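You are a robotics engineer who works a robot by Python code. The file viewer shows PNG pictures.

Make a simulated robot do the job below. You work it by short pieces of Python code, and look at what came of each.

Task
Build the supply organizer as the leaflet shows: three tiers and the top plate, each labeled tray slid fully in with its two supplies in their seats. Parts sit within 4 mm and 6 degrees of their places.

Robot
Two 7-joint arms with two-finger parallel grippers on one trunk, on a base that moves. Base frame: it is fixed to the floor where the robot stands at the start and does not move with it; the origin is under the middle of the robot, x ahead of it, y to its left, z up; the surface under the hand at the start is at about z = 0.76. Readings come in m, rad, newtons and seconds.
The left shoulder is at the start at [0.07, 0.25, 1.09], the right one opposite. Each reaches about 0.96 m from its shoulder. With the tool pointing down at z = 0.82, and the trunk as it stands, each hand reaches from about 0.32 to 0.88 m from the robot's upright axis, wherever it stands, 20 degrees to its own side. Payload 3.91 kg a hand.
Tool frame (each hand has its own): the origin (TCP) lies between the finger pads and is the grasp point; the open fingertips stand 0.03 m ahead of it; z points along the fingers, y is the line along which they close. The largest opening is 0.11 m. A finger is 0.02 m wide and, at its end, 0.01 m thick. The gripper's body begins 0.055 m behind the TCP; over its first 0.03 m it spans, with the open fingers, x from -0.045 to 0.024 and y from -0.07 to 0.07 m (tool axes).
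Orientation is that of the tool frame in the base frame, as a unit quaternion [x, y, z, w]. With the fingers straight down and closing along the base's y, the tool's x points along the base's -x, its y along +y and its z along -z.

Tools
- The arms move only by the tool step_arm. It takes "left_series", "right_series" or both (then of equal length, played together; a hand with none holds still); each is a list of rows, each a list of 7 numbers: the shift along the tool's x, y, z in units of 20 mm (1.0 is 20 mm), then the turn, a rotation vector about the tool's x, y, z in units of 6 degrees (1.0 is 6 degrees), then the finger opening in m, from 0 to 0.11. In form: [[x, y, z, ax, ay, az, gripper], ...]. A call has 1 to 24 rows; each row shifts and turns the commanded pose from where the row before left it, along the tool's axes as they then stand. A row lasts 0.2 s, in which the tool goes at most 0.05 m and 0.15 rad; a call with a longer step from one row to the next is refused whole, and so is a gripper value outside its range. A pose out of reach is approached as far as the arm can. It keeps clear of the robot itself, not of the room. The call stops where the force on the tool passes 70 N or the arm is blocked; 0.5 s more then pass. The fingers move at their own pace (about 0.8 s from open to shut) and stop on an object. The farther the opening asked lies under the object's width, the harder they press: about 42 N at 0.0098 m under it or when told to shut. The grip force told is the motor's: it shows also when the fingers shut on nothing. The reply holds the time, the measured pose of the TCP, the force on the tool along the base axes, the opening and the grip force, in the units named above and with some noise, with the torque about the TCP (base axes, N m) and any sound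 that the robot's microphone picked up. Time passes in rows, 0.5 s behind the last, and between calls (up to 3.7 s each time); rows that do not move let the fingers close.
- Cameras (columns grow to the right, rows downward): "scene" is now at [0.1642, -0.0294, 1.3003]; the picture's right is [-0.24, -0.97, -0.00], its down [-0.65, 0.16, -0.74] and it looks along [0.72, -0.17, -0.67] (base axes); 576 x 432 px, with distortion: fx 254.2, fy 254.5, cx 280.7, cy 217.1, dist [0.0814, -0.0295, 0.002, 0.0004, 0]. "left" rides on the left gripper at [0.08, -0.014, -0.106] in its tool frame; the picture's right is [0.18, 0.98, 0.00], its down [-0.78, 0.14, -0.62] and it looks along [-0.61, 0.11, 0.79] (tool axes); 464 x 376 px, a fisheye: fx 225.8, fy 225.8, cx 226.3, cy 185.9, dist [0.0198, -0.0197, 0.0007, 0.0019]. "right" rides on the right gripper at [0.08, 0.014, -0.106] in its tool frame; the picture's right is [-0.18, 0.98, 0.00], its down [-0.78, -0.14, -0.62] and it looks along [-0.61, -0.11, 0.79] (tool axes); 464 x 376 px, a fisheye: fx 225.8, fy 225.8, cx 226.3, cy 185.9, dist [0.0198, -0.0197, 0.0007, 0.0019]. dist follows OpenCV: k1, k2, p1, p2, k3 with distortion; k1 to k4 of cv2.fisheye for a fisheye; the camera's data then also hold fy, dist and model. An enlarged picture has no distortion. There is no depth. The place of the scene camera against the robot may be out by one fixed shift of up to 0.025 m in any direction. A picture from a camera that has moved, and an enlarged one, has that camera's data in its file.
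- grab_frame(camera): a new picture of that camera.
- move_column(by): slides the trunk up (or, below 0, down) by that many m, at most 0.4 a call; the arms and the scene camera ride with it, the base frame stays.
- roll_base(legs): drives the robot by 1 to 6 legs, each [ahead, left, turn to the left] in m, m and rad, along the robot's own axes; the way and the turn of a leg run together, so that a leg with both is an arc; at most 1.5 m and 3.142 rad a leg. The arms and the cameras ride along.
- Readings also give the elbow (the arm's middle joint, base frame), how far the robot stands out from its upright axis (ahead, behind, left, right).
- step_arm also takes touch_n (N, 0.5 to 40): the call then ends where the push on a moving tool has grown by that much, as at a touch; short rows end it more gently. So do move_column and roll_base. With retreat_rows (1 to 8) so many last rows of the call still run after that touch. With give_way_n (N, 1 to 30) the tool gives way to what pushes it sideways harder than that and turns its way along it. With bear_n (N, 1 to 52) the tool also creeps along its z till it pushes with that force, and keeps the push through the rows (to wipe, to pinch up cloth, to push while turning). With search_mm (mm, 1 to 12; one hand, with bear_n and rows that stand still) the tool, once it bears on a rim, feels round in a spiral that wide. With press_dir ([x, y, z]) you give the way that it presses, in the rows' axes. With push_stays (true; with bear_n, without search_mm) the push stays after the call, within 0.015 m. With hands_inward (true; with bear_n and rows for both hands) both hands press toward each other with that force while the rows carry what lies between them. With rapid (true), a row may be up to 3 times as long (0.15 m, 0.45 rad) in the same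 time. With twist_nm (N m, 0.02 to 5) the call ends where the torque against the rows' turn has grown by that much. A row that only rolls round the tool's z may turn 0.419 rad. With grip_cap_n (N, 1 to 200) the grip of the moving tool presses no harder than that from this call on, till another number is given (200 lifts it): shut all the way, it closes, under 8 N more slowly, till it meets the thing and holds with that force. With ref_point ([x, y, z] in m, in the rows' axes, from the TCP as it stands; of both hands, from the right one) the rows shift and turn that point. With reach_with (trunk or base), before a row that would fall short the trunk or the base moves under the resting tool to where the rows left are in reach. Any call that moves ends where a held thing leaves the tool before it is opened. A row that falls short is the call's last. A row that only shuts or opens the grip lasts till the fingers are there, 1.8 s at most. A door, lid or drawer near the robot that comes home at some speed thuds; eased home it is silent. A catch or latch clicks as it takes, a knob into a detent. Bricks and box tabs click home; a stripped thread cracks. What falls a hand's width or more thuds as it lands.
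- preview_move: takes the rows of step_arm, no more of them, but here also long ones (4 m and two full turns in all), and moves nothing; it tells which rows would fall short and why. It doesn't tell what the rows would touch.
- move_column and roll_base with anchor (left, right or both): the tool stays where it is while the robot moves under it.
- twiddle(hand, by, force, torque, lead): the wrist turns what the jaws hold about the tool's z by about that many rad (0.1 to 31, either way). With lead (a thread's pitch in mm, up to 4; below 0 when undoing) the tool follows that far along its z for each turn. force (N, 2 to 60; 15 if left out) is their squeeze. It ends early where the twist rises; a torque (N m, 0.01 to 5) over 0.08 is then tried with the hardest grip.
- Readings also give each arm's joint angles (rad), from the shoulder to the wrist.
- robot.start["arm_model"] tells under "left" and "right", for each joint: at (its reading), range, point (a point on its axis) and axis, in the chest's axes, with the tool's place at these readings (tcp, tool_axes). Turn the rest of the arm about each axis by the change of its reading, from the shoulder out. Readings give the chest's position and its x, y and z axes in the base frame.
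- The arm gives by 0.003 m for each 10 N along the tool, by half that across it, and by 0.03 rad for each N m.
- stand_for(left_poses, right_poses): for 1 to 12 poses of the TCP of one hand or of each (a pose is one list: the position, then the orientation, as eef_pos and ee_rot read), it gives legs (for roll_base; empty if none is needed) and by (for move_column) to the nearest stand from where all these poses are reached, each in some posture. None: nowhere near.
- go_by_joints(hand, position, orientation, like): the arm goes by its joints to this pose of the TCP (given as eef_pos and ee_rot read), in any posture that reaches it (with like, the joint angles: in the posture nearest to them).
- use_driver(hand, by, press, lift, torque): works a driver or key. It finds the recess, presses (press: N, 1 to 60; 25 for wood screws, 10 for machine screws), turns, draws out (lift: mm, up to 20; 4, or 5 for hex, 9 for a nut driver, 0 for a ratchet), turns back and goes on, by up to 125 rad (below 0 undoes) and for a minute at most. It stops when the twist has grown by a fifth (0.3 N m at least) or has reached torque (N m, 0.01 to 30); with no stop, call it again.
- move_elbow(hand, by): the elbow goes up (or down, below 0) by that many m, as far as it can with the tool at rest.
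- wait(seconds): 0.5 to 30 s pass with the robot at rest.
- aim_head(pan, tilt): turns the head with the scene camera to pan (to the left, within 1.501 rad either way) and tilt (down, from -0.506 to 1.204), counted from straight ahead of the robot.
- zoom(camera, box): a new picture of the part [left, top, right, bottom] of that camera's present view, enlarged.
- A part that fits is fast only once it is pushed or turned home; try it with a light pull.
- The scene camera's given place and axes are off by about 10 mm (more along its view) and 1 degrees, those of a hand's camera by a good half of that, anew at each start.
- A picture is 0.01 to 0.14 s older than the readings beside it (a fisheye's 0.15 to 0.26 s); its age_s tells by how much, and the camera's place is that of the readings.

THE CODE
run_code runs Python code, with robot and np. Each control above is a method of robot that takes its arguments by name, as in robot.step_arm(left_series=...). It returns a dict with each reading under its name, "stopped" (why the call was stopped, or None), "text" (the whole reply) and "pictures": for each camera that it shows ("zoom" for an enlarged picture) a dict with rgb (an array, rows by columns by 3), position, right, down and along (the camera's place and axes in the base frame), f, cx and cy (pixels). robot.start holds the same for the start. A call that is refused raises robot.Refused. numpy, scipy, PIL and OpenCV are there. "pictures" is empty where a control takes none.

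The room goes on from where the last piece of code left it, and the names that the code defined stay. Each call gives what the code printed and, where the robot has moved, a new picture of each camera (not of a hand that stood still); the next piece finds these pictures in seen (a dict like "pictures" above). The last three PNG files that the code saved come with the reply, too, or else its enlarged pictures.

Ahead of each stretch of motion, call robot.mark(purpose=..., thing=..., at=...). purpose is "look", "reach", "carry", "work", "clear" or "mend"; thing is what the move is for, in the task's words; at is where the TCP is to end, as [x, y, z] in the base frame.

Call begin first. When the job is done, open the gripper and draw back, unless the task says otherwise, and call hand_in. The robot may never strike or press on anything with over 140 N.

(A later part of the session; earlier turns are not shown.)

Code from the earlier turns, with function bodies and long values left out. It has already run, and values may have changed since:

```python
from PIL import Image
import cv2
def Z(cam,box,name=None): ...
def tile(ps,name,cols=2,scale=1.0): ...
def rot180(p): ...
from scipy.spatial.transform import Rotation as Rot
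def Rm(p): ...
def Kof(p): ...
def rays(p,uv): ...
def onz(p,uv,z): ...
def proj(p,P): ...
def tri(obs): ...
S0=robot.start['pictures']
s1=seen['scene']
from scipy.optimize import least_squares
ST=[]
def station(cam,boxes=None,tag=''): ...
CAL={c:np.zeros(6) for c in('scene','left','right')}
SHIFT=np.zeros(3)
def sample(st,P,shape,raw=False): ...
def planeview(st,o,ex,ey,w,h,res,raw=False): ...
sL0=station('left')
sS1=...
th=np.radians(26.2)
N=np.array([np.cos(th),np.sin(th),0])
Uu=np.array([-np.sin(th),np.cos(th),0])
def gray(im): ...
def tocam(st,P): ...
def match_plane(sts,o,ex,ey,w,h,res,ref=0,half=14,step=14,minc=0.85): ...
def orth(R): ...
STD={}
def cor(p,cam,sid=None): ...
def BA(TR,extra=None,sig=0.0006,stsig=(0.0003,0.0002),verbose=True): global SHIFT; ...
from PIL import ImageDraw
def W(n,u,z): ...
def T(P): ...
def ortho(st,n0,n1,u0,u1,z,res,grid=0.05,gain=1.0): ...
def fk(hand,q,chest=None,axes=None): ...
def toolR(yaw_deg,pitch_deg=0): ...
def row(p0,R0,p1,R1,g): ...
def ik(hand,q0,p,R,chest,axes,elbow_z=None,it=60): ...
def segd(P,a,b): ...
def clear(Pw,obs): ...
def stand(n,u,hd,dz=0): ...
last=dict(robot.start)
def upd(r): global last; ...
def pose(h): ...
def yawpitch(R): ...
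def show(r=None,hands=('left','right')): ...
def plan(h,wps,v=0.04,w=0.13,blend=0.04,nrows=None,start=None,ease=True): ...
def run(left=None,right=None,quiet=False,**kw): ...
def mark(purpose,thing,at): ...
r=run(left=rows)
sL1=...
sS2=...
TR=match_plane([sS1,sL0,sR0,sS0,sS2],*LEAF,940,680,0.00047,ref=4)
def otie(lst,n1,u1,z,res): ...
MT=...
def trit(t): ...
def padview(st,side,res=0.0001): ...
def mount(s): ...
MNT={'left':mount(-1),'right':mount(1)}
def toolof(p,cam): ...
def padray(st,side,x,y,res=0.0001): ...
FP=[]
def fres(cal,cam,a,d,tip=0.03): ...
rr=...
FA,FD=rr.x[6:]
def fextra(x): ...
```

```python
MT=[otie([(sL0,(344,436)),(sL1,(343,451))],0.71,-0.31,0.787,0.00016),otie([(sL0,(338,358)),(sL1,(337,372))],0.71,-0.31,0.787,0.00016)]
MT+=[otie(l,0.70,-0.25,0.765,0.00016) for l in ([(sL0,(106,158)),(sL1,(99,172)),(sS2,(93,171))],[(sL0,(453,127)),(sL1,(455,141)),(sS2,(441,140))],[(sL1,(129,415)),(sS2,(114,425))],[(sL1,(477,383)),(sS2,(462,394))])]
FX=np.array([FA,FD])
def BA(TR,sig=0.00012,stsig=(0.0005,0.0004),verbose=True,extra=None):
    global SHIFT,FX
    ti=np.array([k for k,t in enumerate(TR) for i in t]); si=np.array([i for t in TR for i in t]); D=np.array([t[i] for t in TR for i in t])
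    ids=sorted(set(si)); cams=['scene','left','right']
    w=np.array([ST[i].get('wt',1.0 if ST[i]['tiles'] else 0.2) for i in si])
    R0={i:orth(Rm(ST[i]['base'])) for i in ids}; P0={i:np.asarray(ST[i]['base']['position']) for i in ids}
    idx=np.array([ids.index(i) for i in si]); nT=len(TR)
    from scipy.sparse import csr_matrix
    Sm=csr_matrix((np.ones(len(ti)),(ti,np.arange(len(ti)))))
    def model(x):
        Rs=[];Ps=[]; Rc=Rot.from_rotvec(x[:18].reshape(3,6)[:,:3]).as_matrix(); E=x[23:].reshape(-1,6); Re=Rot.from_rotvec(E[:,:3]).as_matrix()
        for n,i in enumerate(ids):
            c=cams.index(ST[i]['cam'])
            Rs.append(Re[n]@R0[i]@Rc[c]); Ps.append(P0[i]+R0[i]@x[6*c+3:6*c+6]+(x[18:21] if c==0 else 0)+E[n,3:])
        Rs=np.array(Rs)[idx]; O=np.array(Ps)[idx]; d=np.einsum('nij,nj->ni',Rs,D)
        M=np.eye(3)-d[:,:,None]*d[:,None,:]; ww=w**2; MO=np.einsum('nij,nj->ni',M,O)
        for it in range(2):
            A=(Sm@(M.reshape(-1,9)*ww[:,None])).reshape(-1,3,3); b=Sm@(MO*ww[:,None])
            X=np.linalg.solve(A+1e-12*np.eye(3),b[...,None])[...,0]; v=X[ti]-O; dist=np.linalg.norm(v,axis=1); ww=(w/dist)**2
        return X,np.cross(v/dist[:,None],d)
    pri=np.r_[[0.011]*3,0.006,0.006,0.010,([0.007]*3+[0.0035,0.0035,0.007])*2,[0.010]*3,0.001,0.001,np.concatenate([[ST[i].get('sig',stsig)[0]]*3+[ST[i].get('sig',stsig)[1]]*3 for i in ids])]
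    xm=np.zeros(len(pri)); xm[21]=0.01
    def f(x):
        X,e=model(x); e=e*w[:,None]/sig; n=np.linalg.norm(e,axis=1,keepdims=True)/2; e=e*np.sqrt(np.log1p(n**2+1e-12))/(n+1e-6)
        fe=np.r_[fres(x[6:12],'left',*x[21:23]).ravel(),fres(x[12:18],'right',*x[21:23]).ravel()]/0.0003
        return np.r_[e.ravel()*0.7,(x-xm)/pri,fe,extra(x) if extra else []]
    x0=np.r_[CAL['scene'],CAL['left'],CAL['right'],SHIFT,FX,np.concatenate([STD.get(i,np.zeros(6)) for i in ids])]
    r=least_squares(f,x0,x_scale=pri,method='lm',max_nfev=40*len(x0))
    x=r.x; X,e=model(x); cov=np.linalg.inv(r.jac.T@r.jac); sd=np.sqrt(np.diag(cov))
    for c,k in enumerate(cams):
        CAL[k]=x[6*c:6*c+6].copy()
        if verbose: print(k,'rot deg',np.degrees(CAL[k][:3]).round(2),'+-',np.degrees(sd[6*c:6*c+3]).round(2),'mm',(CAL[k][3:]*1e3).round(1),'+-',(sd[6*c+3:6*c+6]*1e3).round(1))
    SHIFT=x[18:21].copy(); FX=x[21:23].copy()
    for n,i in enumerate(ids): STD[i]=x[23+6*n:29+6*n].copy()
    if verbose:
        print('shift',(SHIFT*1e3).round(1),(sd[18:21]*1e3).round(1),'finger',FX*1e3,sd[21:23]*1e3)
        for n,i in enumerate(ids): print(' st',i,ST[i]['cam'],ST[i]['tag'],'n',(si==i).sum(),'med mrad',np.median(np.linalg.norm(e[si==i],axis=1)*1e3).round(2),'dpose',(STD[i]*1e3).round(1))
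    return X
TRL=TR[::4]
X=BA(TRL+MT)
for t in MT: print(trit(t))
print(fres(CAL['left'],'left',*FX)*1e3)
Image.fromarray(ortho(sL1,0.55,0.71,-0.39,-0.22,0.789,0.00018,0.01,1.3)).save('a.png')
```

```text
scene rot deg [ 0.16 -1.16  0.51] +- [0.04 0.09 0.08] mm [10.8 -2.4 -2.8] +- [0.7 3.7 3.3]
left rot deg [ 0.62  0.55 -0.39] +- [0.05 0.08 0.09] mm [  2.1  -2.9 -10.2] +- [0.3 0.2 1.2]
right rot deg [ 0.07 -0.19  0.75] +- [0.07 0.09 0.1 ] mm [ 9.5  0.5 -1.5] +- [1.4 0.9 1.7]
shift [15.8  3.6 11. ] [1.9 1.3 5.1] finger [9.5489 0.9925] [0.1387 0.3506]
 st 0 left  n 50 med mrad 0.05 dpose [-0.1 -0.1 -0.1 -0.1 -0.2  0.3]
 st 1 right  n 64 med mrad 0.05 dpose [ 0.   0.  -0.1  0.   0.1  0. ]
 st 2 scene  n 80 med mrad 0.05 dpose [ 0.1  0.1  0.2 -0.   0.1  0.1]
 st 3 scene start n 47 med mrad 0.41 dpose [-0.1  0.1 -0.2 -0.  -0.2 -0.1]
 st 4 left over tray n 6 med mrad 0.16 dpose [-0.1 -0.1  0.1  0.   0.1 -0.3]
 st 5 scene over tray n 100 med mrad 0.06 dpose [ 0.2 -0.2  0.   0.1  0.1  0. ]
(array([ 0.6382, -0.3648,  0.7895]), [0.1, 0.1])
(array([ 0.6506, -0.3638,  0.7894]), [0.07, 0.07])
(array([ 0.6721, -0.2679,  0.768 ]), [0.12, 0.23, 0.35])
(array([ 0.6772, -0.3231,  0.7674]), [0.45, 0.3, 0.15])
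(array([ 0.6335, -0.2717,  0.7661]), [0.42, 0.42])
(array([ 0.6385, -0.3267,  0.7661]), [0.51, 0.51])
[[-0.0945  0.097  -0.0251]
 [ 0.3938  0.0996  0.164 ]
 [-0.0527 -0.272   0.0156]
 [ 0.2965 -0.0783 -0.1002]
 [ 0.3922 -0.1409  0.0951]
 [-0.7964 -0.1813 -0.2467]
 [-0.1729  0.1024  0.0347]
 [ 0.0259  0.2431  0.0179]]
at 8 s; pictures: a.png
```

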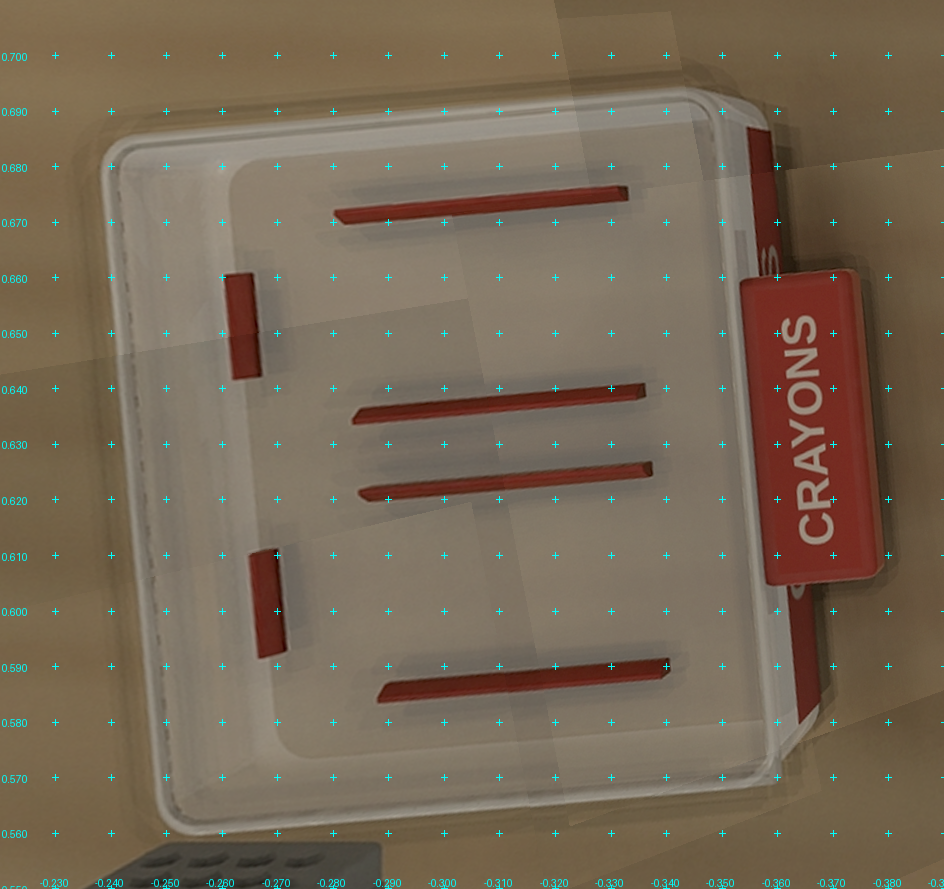

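```python
def dirv(deg): a=np.radians(deg); return np.cos(a)*N+np.sin(a)*Uu
hy=-85.3
hc=W(0.633,-0.366,0.7895)
tgt=hc+0.003*dirv(hy); tgt[2]=0.85
rows,path=plan('left',[(tgt,toolR(hy),0.08)],v=0.03)
mark('reach','crayons tray',tgt-[0,0,0.048])
r=run(left=rows)
print(T(toolof(r['pictures']['left'],'left')[0]),T(tgt))
```

```text
t 9.6 stopped None base [0.0018, 0.0, -0.006] chest z 1.0941
  left T [ 0.634  -0.3697  0.8498] yaw -85.28 z [ 0.005 -0.007 -1.   ] F [1.2 0.1 0.2] M [-0.    0.01  0.  ] w 0.0805 gf 0.1 elb [ 0.511 -0.016  1.091] q [ 1.57 -0.05 -1.77  0.81 -1.44  1.42 -0.19]
  > left joints allow a turn about the tool's z of: [2.793, -3.142]
Traceback (most recent call last):
  File "code21", line 8, in <module>
    print(T(toolof(r['pictures']['left'],'left')[0]),T(tgt))
                   ~~~~~~~~~~~~~^^^^^^^^
KeyError: 'left'
at 10 s; pictures: scene, left
```

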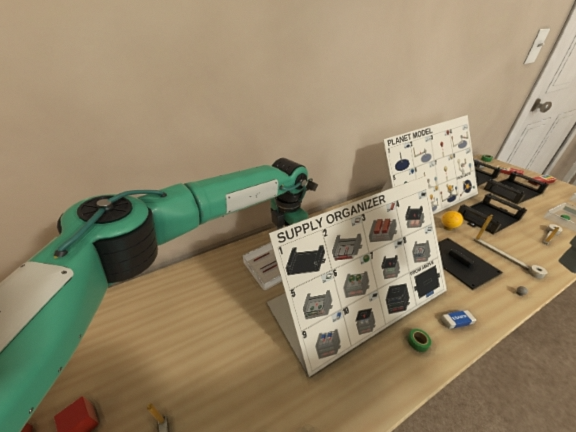

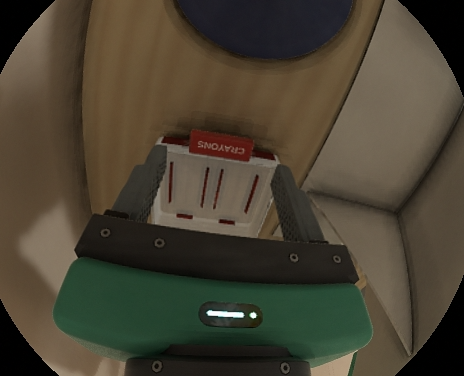

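```python
sL2=station('left',[[140,115,290,240],[180,115,262,170],[130,130,200,230],[250,150,330,250],[170,0,360,80]],'pregrasp')
p,R=toolof(sL2['base'],'left'); print(T(p),yawpitch(R)); print(T(toolof(sL1['base'],'left')[0]))
sL2['pose']=(p,R); sL2['w']=0.08
def match_ncc(sts,o,ex,ey,w,h,res,half=20,step=20,srch=25,minc=0.85,q=0.05,mask=None,dbg=None):
    ims=[planeview(dict(st,base=dict(st['base'],rgb=st['base']['rgb']*0)) if st['tiles'] else st,o,ex,ey,w,h,res) for st in sts]
    G=[cv2.GaussianBlur(cv2.cvtColor(i,cv2.COLOR_RGB2GRAY),(0,0),1.0) for i in ims]
    pts=cv2.goodFeaturesToTrack(G[0],60,q,step,blockSize=7).reshape(-1,2).astype(int); out=[]; m=half+srch
    for p in pts:
        if not(m<p[0]<w-m-1 and m<p[1]<h-m-1): continue
        t={0:p.astype(float)}; Tm=G[0][p[1]-half:p[1]+half+1,p[0]-half:p[0]+half+1]
        for j in range(1,len(sts)):
            A=G[j][p[1]-m:p[1]+m+1,p[0]-m:p[0]+m+1]
            c=cv2.matchTemplate(A,Tm,cv2.TM_CCOEFF_NORMED); y,x=np.unravel_index(c.argmax(),c.shape)
            if c[y,x]<minc or not(0<x<2*srch and 0<y<2*srch) or Tm.min()==0: continue
            dx=0.5*(c[y,x-1]-c[y,x+1])/(c[y,x-1]-2*c[y,x]+c[y,x+1]); dy=0.5*(c[y-1,x]-c[y+1,x])/(c[y-1,x]-2*c[y,x]+c[y+1,x])
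            t[j]=np.array([p[0]+x-srch+dx,p[1]+y-srch+dy])
        if len(t)>1:
            out.append({sts[j]['id']:tocam(sts[j],(np.asarray(o)+res*(v[0]*ex+v[1]*ey))[None])[0] for j,v in t.items()})
            for j,v in t.items(): cv2.circle(ims[j],(int(v[0]),int(v[1])),3,(0,255,0),1)
    if dbg: tile(ims,dbg,cols=len(ims))
    return out
t1=match_ncc([sL2,sL1,sL0],W(0.662,-0.352,0.7895),-Uu,-N,280,600,0.0001,half=28,step=40,srch=22,minc=0.9,dbg='a.png')
for t in t1: print(list(t),trit(t))
tile([ortho(st,0.58,0.69,-0.35,-0.24,0.767,0.00016,0.01,1.3) for st in (sL1,sL2)],'b.png')
```

```text
[ 0.6346 -0.3688  0.8488] (np.float64(-85.27294780067389), array([ 0.0033, -0.0045, -1.    ]))
[ 0.6551 -0.3581  0.9607]
at 10 s; pictures: a.png, b.png
```

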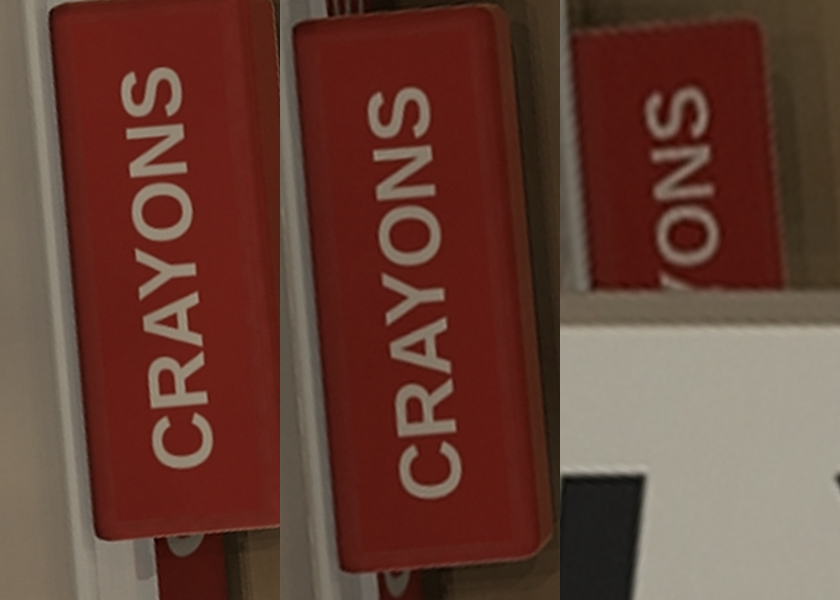

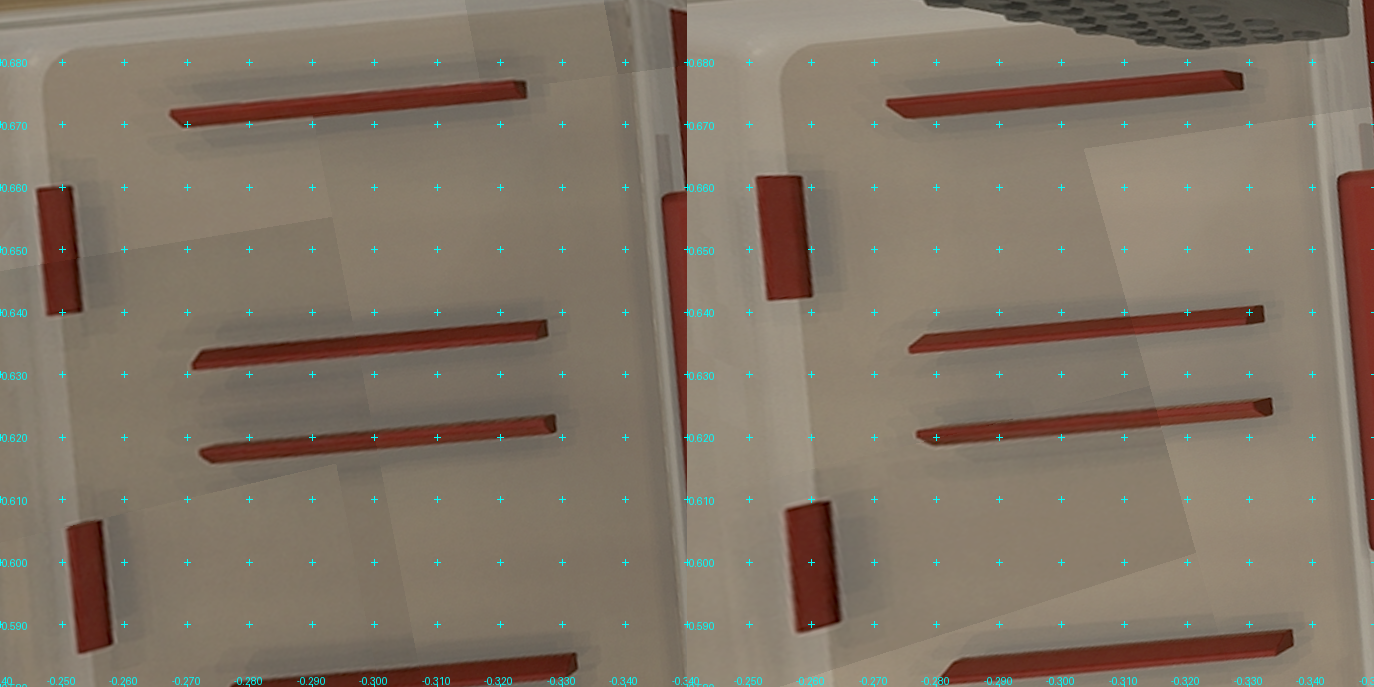

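```python
t1=match_ncc([sL2,sL1,sL0],W(0.672,-0.346,0.7895),-Uu,-N,420,800,0.0001,half=28,step=40,srch=50,minc=0.9)
for t in t1: print(list(t),trit(t))
t2=match_ncc([sL2,sL1],W(0.695,-0.235,0.766),-Uu,-N,760,850,0.00015,half=20,step=30,srch=45,minc=0.93,dbg='a.png')
for t in t2: print(list(t),trit(t))
```

```text
[6, 4] (array([ 0.6295, -0.3645,  0.7754]), [1.32, 1.32])
[6, 4] (array([ 0.6239, -0.3648,  0.7748]), [1.31, 1.31])
[6, 4] (array([ 0.6161, -0.3641,  0.774 ]), [1.24, 1.24])
[6, 4, 0] (array([ 0.6496, -0.366 ,  0.7869]), [1.64, 1.7, 0.53])
[6, 4, 0] (array([ 0.6474, -0.3619,  0.7868]), [1.64, 1.72, 0.53])
[6, 4, 0] (array([ 0.6538, -0.3622,  0.7868]), [1.63, 1.7, 0.53])
[6, 4] (array([ 0.6343, -0.3588,  0.7766]), [1.35, 1.35])
[6, 4, 0] (array([ 0.6445, -0.3674,  0.7868]), [1.68, 1.75, 0.56])
[6, 4] (array([ 0.6291, -0.3588,  0.7757]), [1.33, 1.33])
[6, 4] (array([ 0.6186, -0.3605,  0.7745]), [1.28, 1.28])
[6, 4] (array([ 0.6601, -0.3501,  0.778 ]), [1.24, 1.24])
[6, 4] (array([ 0.6026, -0.3529,  0.773 ]), [1.26, 1.26])
[6, 4] (array([ 0.6122, -0.3607,  0.7737]), [1.25, 1.25])
[6, 4, 0] (array([ 0.6386, -0.367 ,  0.7868]), [1.66, 1.74, 0.54])
[6, 4] (array([ 0.6762, -0.3188,  0.7528]), [1.45, 1.45])
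[6, 4] (array([ 0.622 , -0.3216,  0.7486]), [1.34, 1.34])
[6, 4] (array([ 0.6383, -0.3206,  0.7498]), [1.4, 1.4])
[6, 4] (array([ 0.5805, -0.3234,  0.7455]), [1.18, 1.18])
[6, 4] (array([ 0.6606, -0.2388,  0.7556]), [1.31, 1.31])
[6, 4] (array([ 0.6401, -0.24  ,  0.7548]), [1.38, 1.38])
[6, 4] (array([ 0.5738, -0.2669,  0.7517]), [1.13, 1.13])
[6, 4] (array([ 0.6041, -0.245 ,  0.7493]), [1.26, 1.26])
[6, 4] (array([ 0.6403, -0.2422,  0.7499]), [1.48, 1.48])
[6, 4] (array([ 0.6608, -0.2412,  0.7508]), [1.4, 1.4])
[6, 4] (array([ 0.6736, -0.2611,  0.7558]), [1.4, 1.4])
[6, 4] (array([ 0.6171, -0.2642,  0.7534]), [1.38, 1.38])
[6, 4] (array([ 0.6311, -0.2632,  0.7535]), [1.32, 1.32])
[6, 4] (array([ 0.5833, -0.2438,  0.7534]), [1.17, 1.17])
[6, 4] (array([ 0.6041, -0.2428,  0.7542]), [1.17, 1.17])
[6, 4] (array([ 0.5834, -0.246 ,  0.7485]), [1.24, 1.24])
at 10 s; pictures: a.png
```

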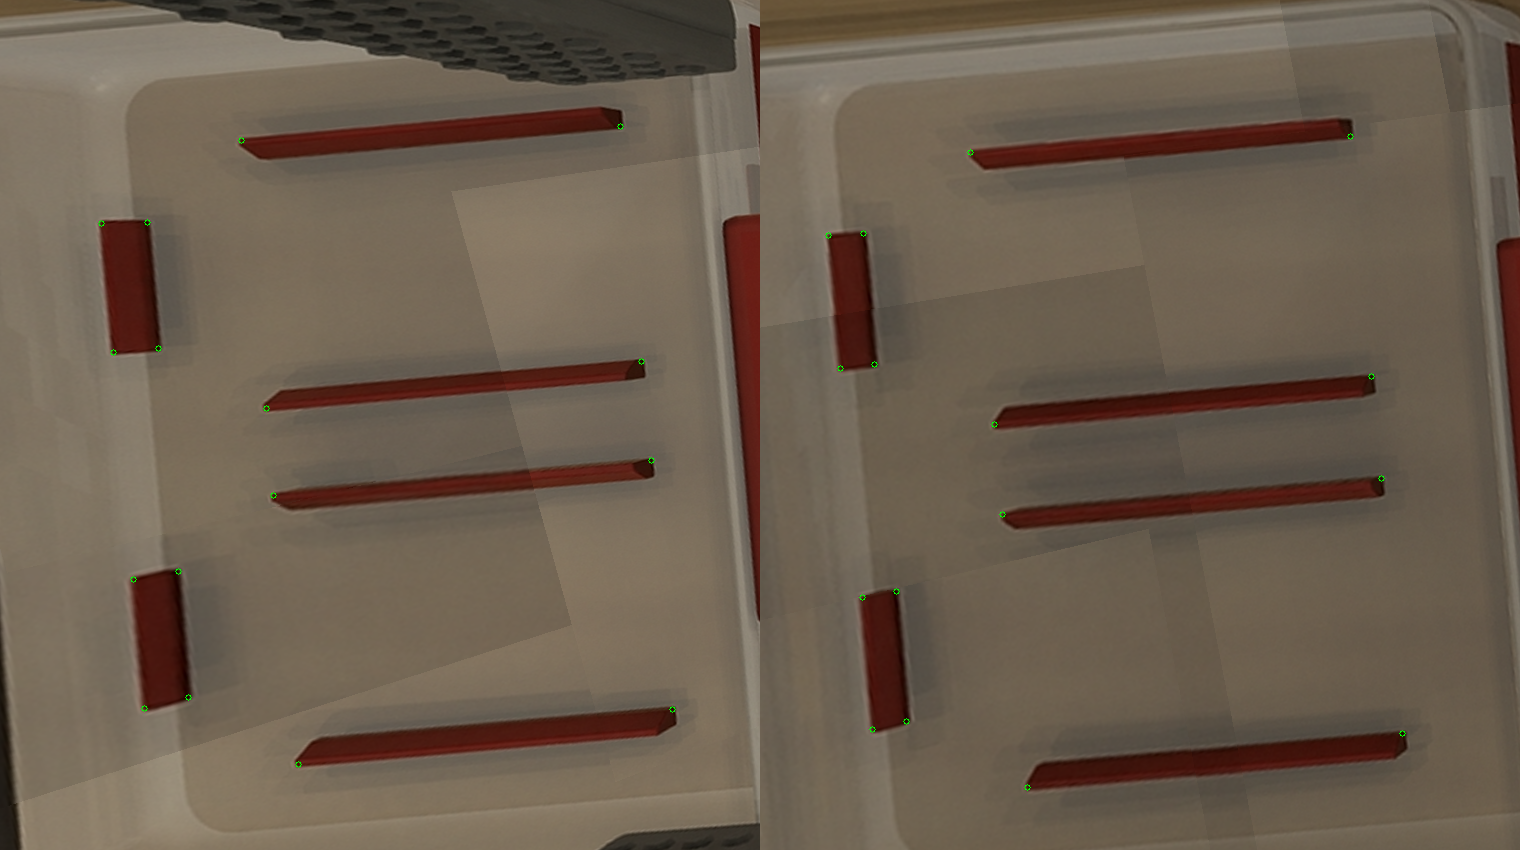

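```python
TRT=t1+t2
X=BA(TRL+MT+TRT)
print([trit(t) for t in t1[:4]])
X=BA(TRL+MT+TRT,stsig=(0.003,0.001))
```

```text
scene rot deg [ 0.16 -1.1   0.5 ] +- [0.04 0.09 0.08] mm [11.  -3.3 -1.5] +- [0.7 3.7 3.3]
left rot deg [ 0.66  0.48 -0.39] +- [0.05 0.07 0.09] mm [  2.4  -2.5 -13.2] +- [0.3 0.2 1. ]
right rot deg [ 0.1  -0.27  0.74] +- [0.07 0.09 0.1 ] mm [ 4.7 -0.4 -5.8] +- [1.2 0.9 1.4]
shift [ 8.4  5.2 15.1] [1.6 1.3 5. ] finger [9.7184 1.8618] [0.1347 0.3052]
 st 0 left  n 55 med mrad 0.06 dpose [ 0.1 -0.  -0.2 -0.3 -0.4 -0.1]
 st 1 right  n 64 med mrad 0.06 dpose [ 0.   0.  -0.1 -0.   0.1  0. ]
 st 2 scene  n 80 med mrad 0.05 dpose [-0.3 -0.2  0.3 -0.   0.   0.2]
 st 3 scene start n 47 med mrad 0.42 dpose [-0.   0.2 -0.3 -0.1 -0.2 -0.1]
 st 4 left over tray n 36 med mrad 0.08 dpose [-0.  -0.9  0.1  1.3  0.2 -0.9]
 st 5 scene over tray n 100 med mrad 0.06 dpose [ 0.1  0.2  0.   0.1  0.1 -0. ]
 st 6 left pregrasp n 30 med mrad 0.05 dpose [ 0.1  0.5 -0.  -1.   0.1  0.9]
[(array([ 0.63  , -0.3663,  0.7785]), [1.31, 1.31]), (array([ 0.6244, -0.3666,  0.7779]), [1.3, 1.3]), (array([ 0.6166, -0.3659,  0.777 ]), [1.24, 1.24]), (array([ 0.6499, -0.3664,  0.7863]), [1.43, 1.53, 0.48])]
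scene rot deg [ 0.08 -1.06  0.49] +- [0.16 0.17 0.16] mm [10.6 -4.2 -2.5] +- [1.3 4.3 3.8]
left rot deg [ 0.69  0.55 -0.4 ] +- [0.19 0.18 0.11] mm [  2.2  -2.6 -11.2] +- [0.6 0.6 1.5]
right rot deg [ 0.14 -0.21  0.64] +- [0.2 0.2 0.2] mm [ 5.3 -0.2 -3.9] +- [2.  1.6 2.3]
shift [10.6  4.4 12.5] [2.6 2.3 5.8] finger [9.6031 1.2986] [0.1493 0.4369]
 st 0 left  n 55 med mrad 0.05 dpose [ 0.   0.4 -0.9 -0.6 -0.7  0.3]
 st 1 right  n 64 med mrad 0.05 dpose [ 0.8  0.3 -2.   0.   0.4  0.1]
 st 2 scene  n 80 med mrad 0.05 dpose [-0.7  0.   0.7 -0.3  0.2  0.3]
 st 3 scene start n 47 med mrad 0.41 dpose [ 0.4  0.4 -0.5  0.2 -0.  -0.2]
 st 4 left over tray n 36 med mrad 0.07 dpose [-1.7 -4.7  2.2  0.7  0.5 -1.3]
 st 5 scene over tray n 100 med mrad 0.06 dpose [ 1.3  0.   0.5  0.2 -0.2 -0. ]
 st 6 left pregrasp n 30 med mrad 0.05 dpose [ 0.3  1.6  0.7 -0.2 -0.3  0.8]
at 10 s; pictures: none, as the robot has not moved
```

```python
X=BA(TRL+MT+TRT,stsig=(0.002,0.0008),verbose=False); print(CAL,FX)
def toolview(st,z,x0=-0.06,x1=0.04,yh=0.06,res=0.00015,w=None,gain=1.3,grid=0.01):
    """plane at tool z; picture up = -x (away from camera), picture right = -y"""
    p,R=toolof(st['base'],st['cam']); Wd=int(2*yh/res); H=int((x1-x0)/res)
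    im=planeview(st,p+R@np.array([x0,yh,z]),-R[:,1],R[:,0],Wd,H,res); im=(255*(im/255.)**(1/gain)).astype(np.uint8)
    I=Image.fromarray(im); d=ImageDraw.Draw(I); px=lambda x,y:((yh-y)/res,(x-x0)/res)
    for x in np.arange(np.ceil(x0/grid-1e-6)*grid,x1,grid):
        d.text((2,px(x,0)[1]-5),'%.0f'%(x*1e3),fill=(0,255,255))
        for y in np.arange(np.ceil(-yh/grid-1e-6)*grid,yh,grid):
            a,b=px(x,y); d.line([a-2,b,a+2,b],fill=(0,255,255)); d.line([a,b-2,a,b+2],fill=(0,255,255))
    for y in np.arange(np.ceil(-yh/grid-1e-6)*grid,yh,grid): d.text((px(0,y)[0]-6,H-12),'%.0f'%(y*1e3),fill=(0,255,255))
    a,b=px(0,0); d.line([a-8,b,a+8,b],fill=(255,255,0)); d.line([a,b-8,a,b+8],fill=(255,255,0))
    if w:
        for s_ in(-1,1): d.polygon([px(-0.01,s_*w/2),px(0.01,s_*w/2),px(0.01,s_*(w/2+0.01)),px(-0.01,s_*(w/2+0.01))],outline=(255,255,0))
    return np.array(I)
tile([toolview(sL2,z,-0.04,0.03,0.06,0.00015,0.08) for z in (0.0595,0.063)],'a.png')
```

```text
{'scene': array([ 0.0017, -0.0189,  0.0087,  0.0108, -0.0042, -0.0026]), 'left': array([ 0.0124,  0.0096, -0.0069,  0.0021, -0.0025, -0.0114]), 'right': array([ 0.0025, -0.0039,  0.0123,  0.0056, -0.0001, -0.004 ])} [0.0096 0.0013]
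at 10 s; pictures: a.png
```

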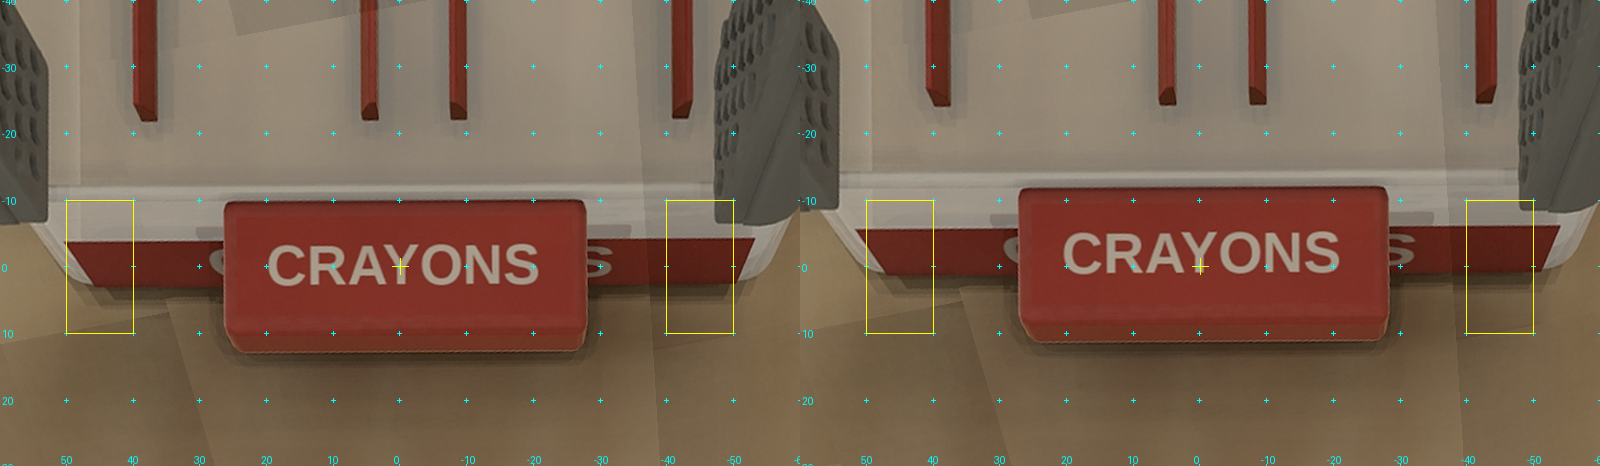

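```python
p,R=pose('left')
tgt=p+R@np.array([0.002,-0.0008,0.046])
rows,_=plan('left',[(tgt,toolR(hy),0.07)],v=0.02)
rows+=[[0]*6+[0.03]]
r=run(left=rows)
```

```text
t 11.2 stopped None base [0.0018, 0.0, -0.006] chest z 1.0941
  left T [ 0.6353 -0.3716  0.8027] yaw -85.28 z [-0.007  0.003 -1.   ] F [-0.1 -1.3  0.8] M [ 0.   -0.06 -0.03] w 0.055 gf 42.4 elb [ 0.505 -0.029  1.065] q [ 1.5  -0.08 -1.79  0.73 -1.45  1.38 -0.22]
  > left joints allow a turn about the tool's z of: [2.618, -3.142]
at 11 s; pictures: scene, left
```

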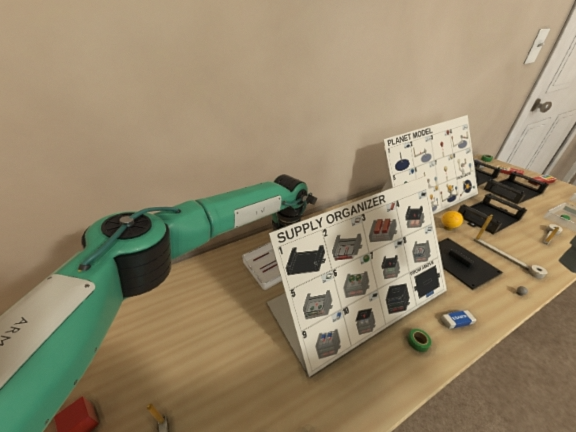

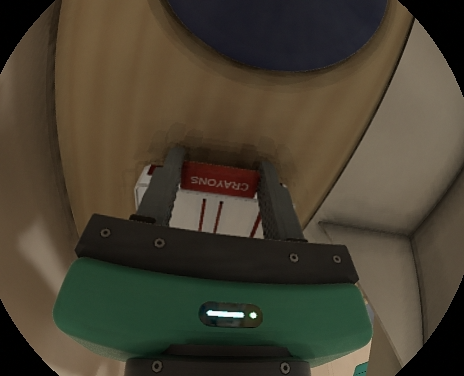

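```python
sL3=station('left',[[125,135,300,240],[170,140,270,210]],'grasp tray on table'); sL3['w']=0.055
print(T(toolof(sL3['base'],'left')[0]),yawpitch(toolof(sL3['base'],'left')[1]))
q=cor(s1,'scene'); print('wall',T(onz(q,[(260,122),(300,121),(345,120),(370,132),(250,224),(355,134)],0)))
q=cor(sS2['base'],'scene'); print(T(q['position']))
sS2['tiles']+=[Z('scene',b) for b in ([455,180,535,240],[470,145,560,205],[520,190,576,245])]
tile([ortho(st,0.15,0.85,-1.7,-0.65,0.76,0.001,0.05,1.3) for st in (sS1,sS2)],'a.png',cols=1)
Image.fromarray(toolview(sL3,0.015,-0.06,0.03,0.07,0.00015,0.055)).save('b.png')
```

```text
[ 0.6364 -0.371   0.8033] (np.float64(-85.09236166112491), array([-0.0034,  0.0009, -1.    ]))
wall [[ 0.2406 -3.3035  0.    ]
 [-0.2598 -3.2991  0.    ]
 [-0.8165 -3.2797  0.    ]
 [-1.026  -2.9244  0.    ]
 [ 0.2577 -1.4859  0.    ]
 [-0.8489 -2.8901  0.    ]]
[ 0.1586 -0.0944  1.3254]
at 11 s; pictures: a.png, b.png
```

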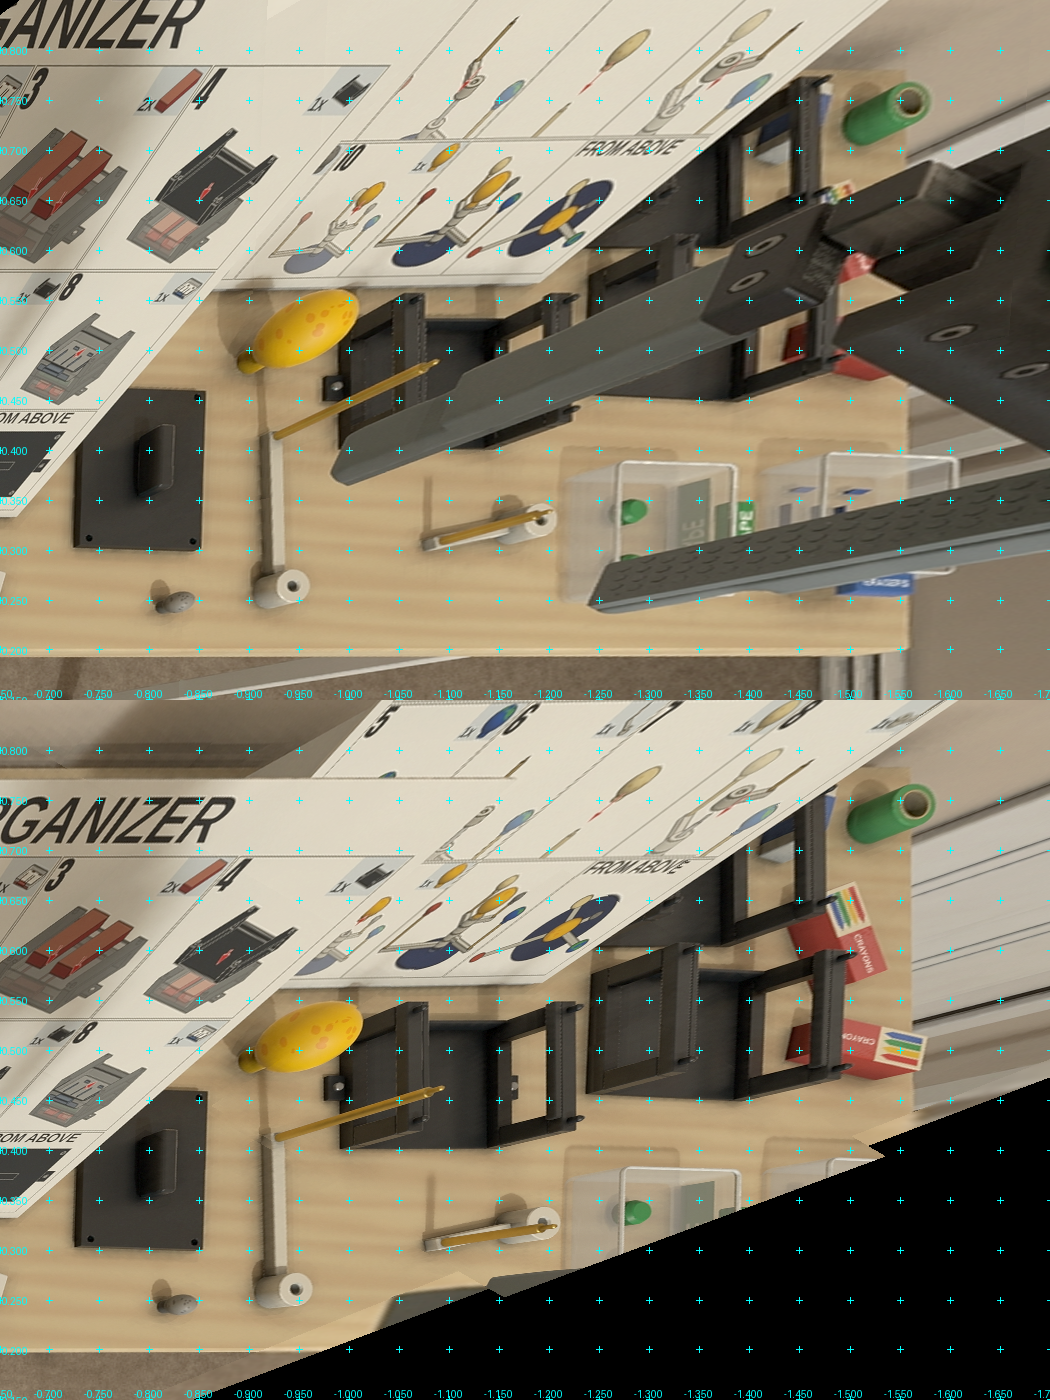

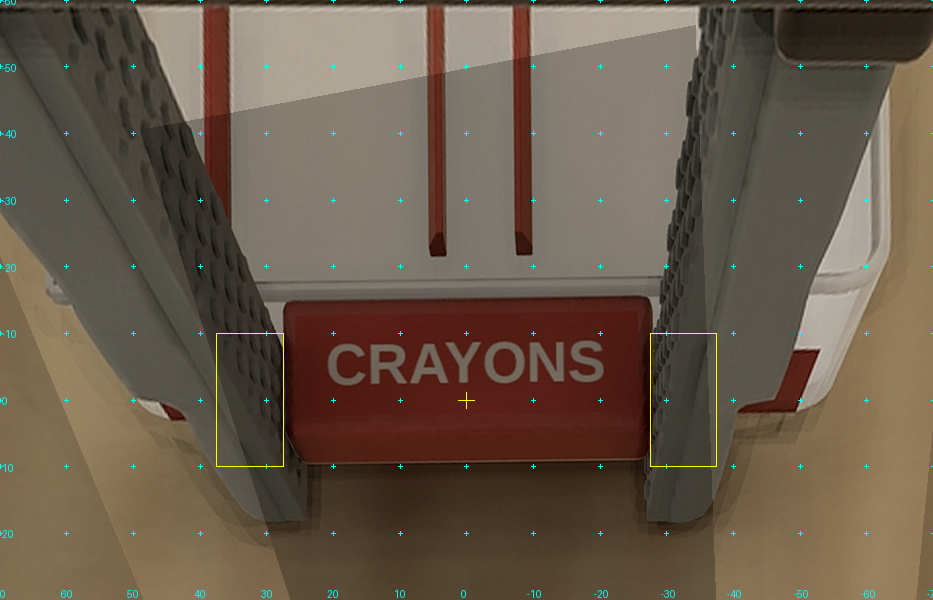

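```python
q=cor(sS2['base'],'scene'); qa=cor(S0['left'],'left')
print('leaflet top-left',T(tri([(q,(269,233)),(qa,(320,146))])[0]))
tgt=np.array([0.40,0.17,1.08])
p,R=pose('left')
up=p.copy(); up[2]=1.125
rows1,path=plan('left',[(up,toolR(hy),None),(W(0.52,-0.22,1.125),toolR(-140),None),(tgt,toolR(-206.2),None)],v=0.045,w=0.14,blend=0.05)
print(len(rows1)); print(np.array([np.r_[T(p),yawpitch(R)[0]] for p,R in path]).round(3))
print(robot.preview_move(left_series=rows1[:24])['text'])
```

```text
leaflet top-left [ 0.4869 -0.24    1.0174]
24
[[   0.635   -0.372    0.827  -85.28 ]
 [   0.635   -0.372    0.871  -85.283]
 [   0.635   -0.372    0.915  -85.286]
 [   0.635   -0.372    0.96   -85.289]
 [   0.635   -0.372    1.004  -85.292]
 [   0.635   -0.372    1.048  -85.295]
 [   0.635   -0.371    1.087  -85.298]
 [   0.629   -0.363    1.111  -87.299]
 [   0.616   -0.346    1.123  -95.173]
 [   0.598   -0.322    1.125 -103.048]
 [   0.581   -0.301    1.125 -110.922]
 [   0.565   -0.279    1.125 -118.796]
 [   0.548   -0.257    1.125 -126.67 ]
 [   0.533   -0.235    1.124 -134.545]
 [   0.519   -0.213    1.122 -142.419]
 [   0.507   -0.19     1.118 -150.293]
 [   0.496   -0.166    1.113 -158.167]
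 [   0.486   -0.143    1.107 -166.041]
 [   0.476   -0.12     1.102 -173.916]
 [   0.466   -0.096    1.097  178.21 ]
 [   0.455   -0.073    1.091  170.336]
 [   0.445   -0.05     1.086  162.462]
 [   0.438   -0.032    1.082  156.556]
 [   0.434   -0.024    1.08   153.8  ]]
every row is in reach
at 11 s; pictures: scene
```

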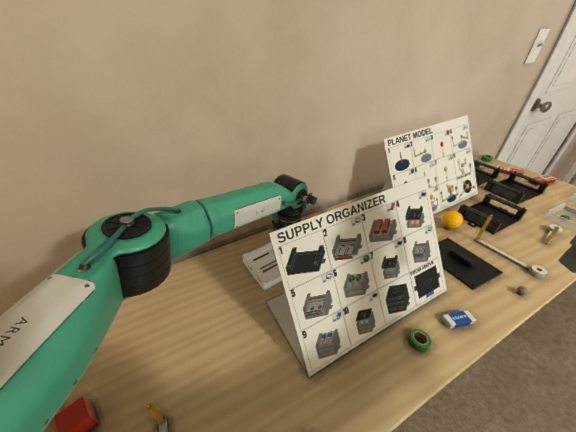

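```python
mark('carry','crayons tray',tgt)
r=run(left=rows1)
```

```text
t 16.6 stopped None base [0.0018, 0.0, -0.006] chest z 1.0933
  left T [ 0.4328 -0.0256  1.0808] yaw 153.69 z [-0.001  0.003 -1.   ] F [ 0.5 -0.  -0.4] M [0.02 0.04 0.  ] w 0.055 gf 42.4 elb [0.542 0.32  1.185] q [ 1.88  0.81 -1.35  2.22 -1.13  1.78 -1.66]
  > left joints allow a turn about the tool's z of: [1.396, -5.236]
at 17 s; pictures: scene, left
```

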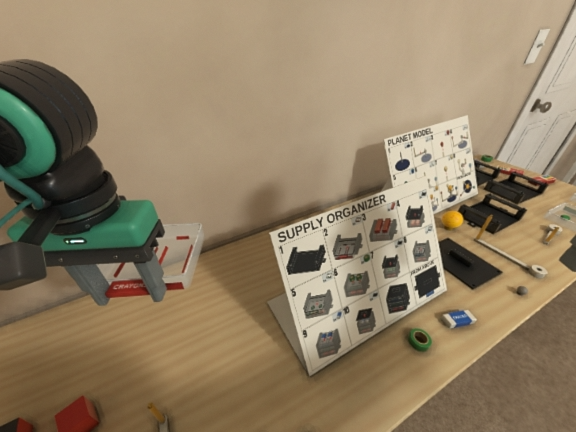

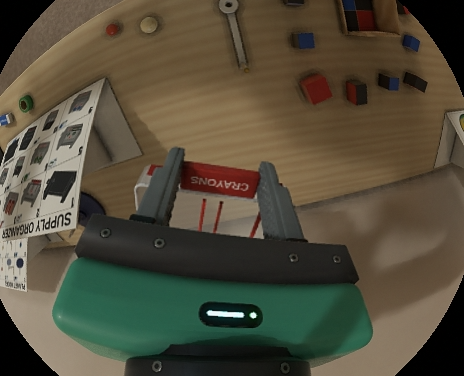

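```python
sL4=station('left',[[125,135,300,240],[170,140,270,210],[0,130,100,240],[20,70,120,180],[10,10,170,120],[200,0,340,110]],'carry'); sL4['w']=0.055
a=toolview(sL3,0.015,-0.06,0.03,0.07,0.0002,0.055); b=toolview(sL4,0.015,-0.06,0.03,0.07,0.0002,0.055)
tile([a,b],'a.png')
def legto(cur,goal,turn):
    x,y,h=cur; d=np.array(goal[:2])-[x,y]; a=h+turn/2; k=1.0 if abs(turn)<1e-6 else (turn/2)/np.sin(turn/2)
    return [float(k*(d[0]*np.cos(a)+d[1]*np.sin(a))),float(k*(-d[0]*np.sin(a)+d[1]*np.cos(a))),float(turn)]
cur=last['robot x, y, heading']; g1=W(-0.16,-0.27,0); g2=W(-0.05,-1.07,0)
l1=legto(cur,g1,th-cur[2]); l2=legto([g1[0],g1[1],th],g2,0); print(l1,l2)
mark('carry','crayons tray',W(0.35,-0.90,1.08))
r=upd(robot.roll_base(legs=[l1,l2])); show(r)
print(T(np.r_[r['robot x, y, heading'][:2],0]),np.degrees(r['robot x, y, heading'][2]))
```

```text
[-0.09635591043714963, -0.3018093432000851, 0.4632762640225143] [0.10999999999999999, -0.8000000000000002, 0.0]
t 22.7 stopped None base [0.4228, -0.9766, 0.449] chest z 1.092
  left T [ 0.3484 -0.895   1.0803] yaw 179.70 z [-0.    -0.002 -1.   ] F [-0.3  0.3 -0.7] M [-0.03  0.04 -0.01] w 0.055 gf 41.9 elb [ 0.296 -0.538  1.185] q [ 1.88  0.81 -1.35  2.22 -1.13  1.78 -1.66]
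  right T [ 0.3396 -1.485   1.1128] yaw 179.81 z [-0.002 -0.001 -1.   ] F [ 0.4 -0.1  0.8] M [0.02 0.02 0.03] w 0.11 gf 0.1 elb [ 0.026 -1.679  1.255] q [ 0.06  1.97  0.32  2.09 -1.03  1.67 -2.54]
[-0.0518 -1.0629  0.    ] 25.725805001373963
at 23 s; pictures: scene, right, left, a.png
```

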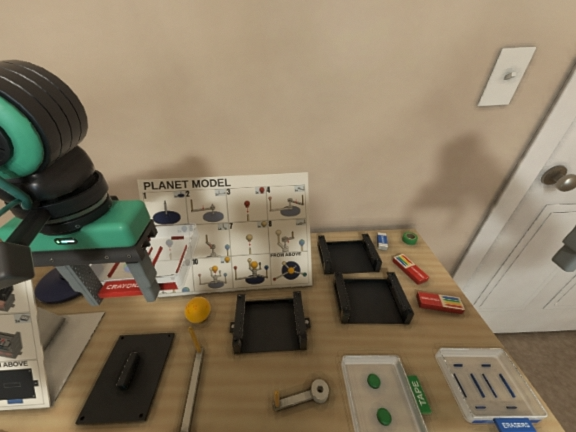

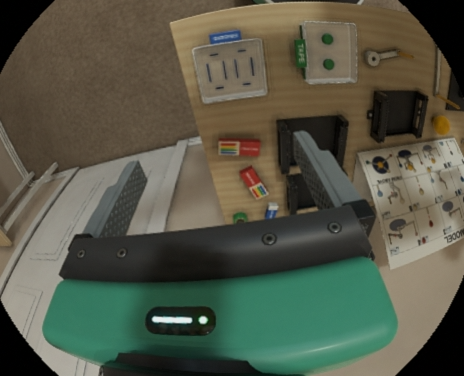

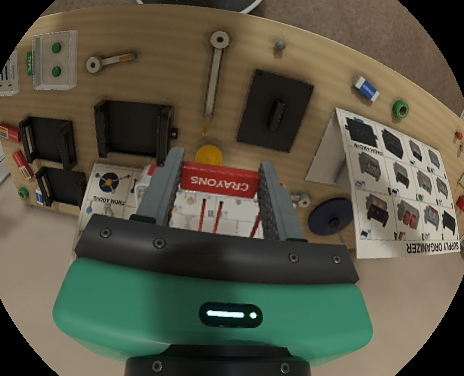

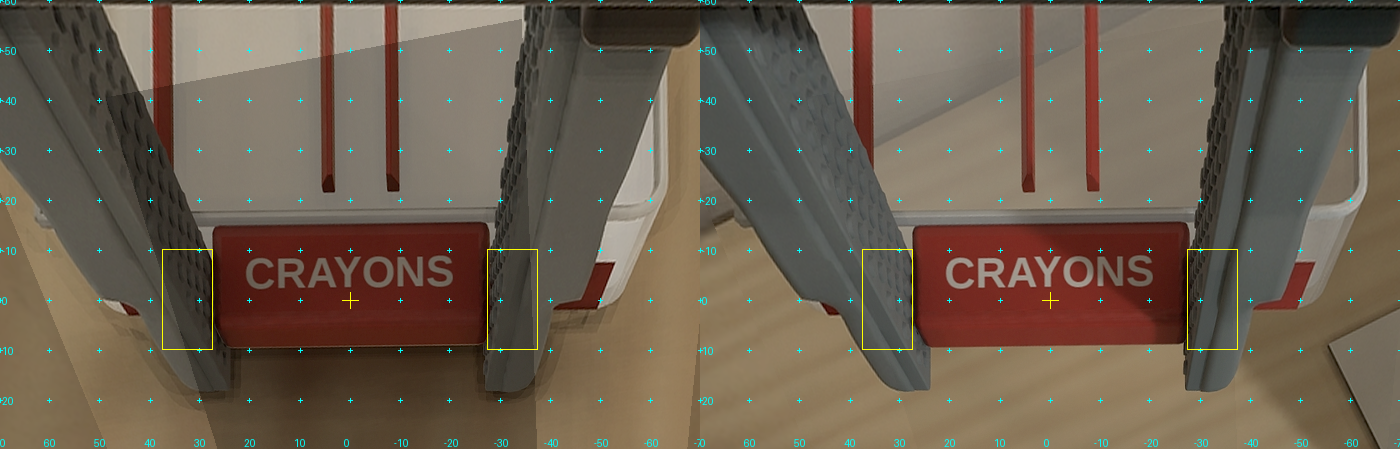

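```python
def cor(p,cam,sid=None):
    cal=CAL[cam]; R=orth(Rm(p)); R2=R@Rot.from_rotvec(cal[:3]).as_matrix()
    q=dict(p); q['position']=np.asarray(p['position'])+R@cal[3:6]
    if cam=='scene': q['position']=q['position']+Rot.from_euler('z',p.get('hd',0)).apply(SHIFT)
    if USE_STD and p.get('sid') in STD:
        e=STD[p['sid']]; R2=Rot.from_rotvec(e[:3]).as_matrix()@R2; q['position']=q['position']+e[3:]
    q['right'],q['down'],q['along']=R2.T
    return q
USE_STD=True
for st in ST:
    for p in [st['base']]+st['tiles']: p['sid']=st['id']; p['hd']=0.0
def addtiles(st,boxes):
    for bx in boxes:
        p=Z(st['cam'],bx); p['sid']=st['id']; p['hd']=st['base']['hd']; st['tiles'].append(p)
    return st['tiles'][-len(boxes):]
def station(cam,boxes=(),tag=''):
    b=robot.grab_frame(camera=cam)['pictures'][cam]; b['sid']=len(ST); b['hd']=last['robot x, y, heading'][2]
    st=dict(cam=cam,base=b,tiles=[],tag=tag,id=len(ST),read={k:v for k,v in last.items() if k not in('pictures','text')})
    ST.append(st)
    if len(boxes): addtiles(st,boxes)
    return st
def boxof(st,pts,pad=4,minw=0):
    uv=proj(cor(st['base'],st['cam']),pts); h,w=st['base']['rgb'].shape[:2]
    a=uv.min(0)-pad; b=uv.max(0)+pad; c=(a+b)/2; hw=np.maximum((b-a)/2,minw/2); a=np.maximum(c-hw,0); b=np.minimum(c+hw,[w,h]); return [a[0],a[1],b[0],b[1]]
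def cube(n0,n1,u0,u1,z0,z1): return np.array([W(n,u,z) for n in(n0,n1) for u in(u0,u1) for z in(z0,z1)])
sS3=station('scene',[[222,283,322,360],[325,262,425,335],[305,222,395,285],[365,222,445,290],[405,275,480,325],[262,365,347,428],[335,345,450,432],[425,338,560,432],[70,325,190,432],[170,285,240,370],[130,168,230,243],[215,168,320,243],[215,220,320,298],[150,225,235,298],[0,275,100,410]],'work0')
sR1=station('right',[[360,80,440,150],[270,105,355,180],[280,160,350,215],[210,130,280,205],[225,190,290,235],[185,25,275,110],[290,12,365,92],[355,35,425,80],[350,135,464,215],[360,190,464,270]],'work0')
sL5=station('left',[[88,92,184,166],[14,110,84,172],[30,160,95,212],[78,42,145,80],[22,25,85,95],[232,62,320,165],[190,22,240,170],[345,68,420,125],[75,158,150,235],[335,105,440,190],[345,175,464,260],[0,110,45,205]],'work0'); sL5['w']=0.055
tile([sS3['tiles'][0],sS3['tiles'][5],sR1['tiles'][0],sR1['tiles'][7],sL5['tiles'][0],sL5['tiles'][3]],'a.png')
tile([sS3['tiles'][i] for i in (1,2,3,4,6,7)],'b.png')
```

```text
at 23 s; pictures: a.png, b.png
```

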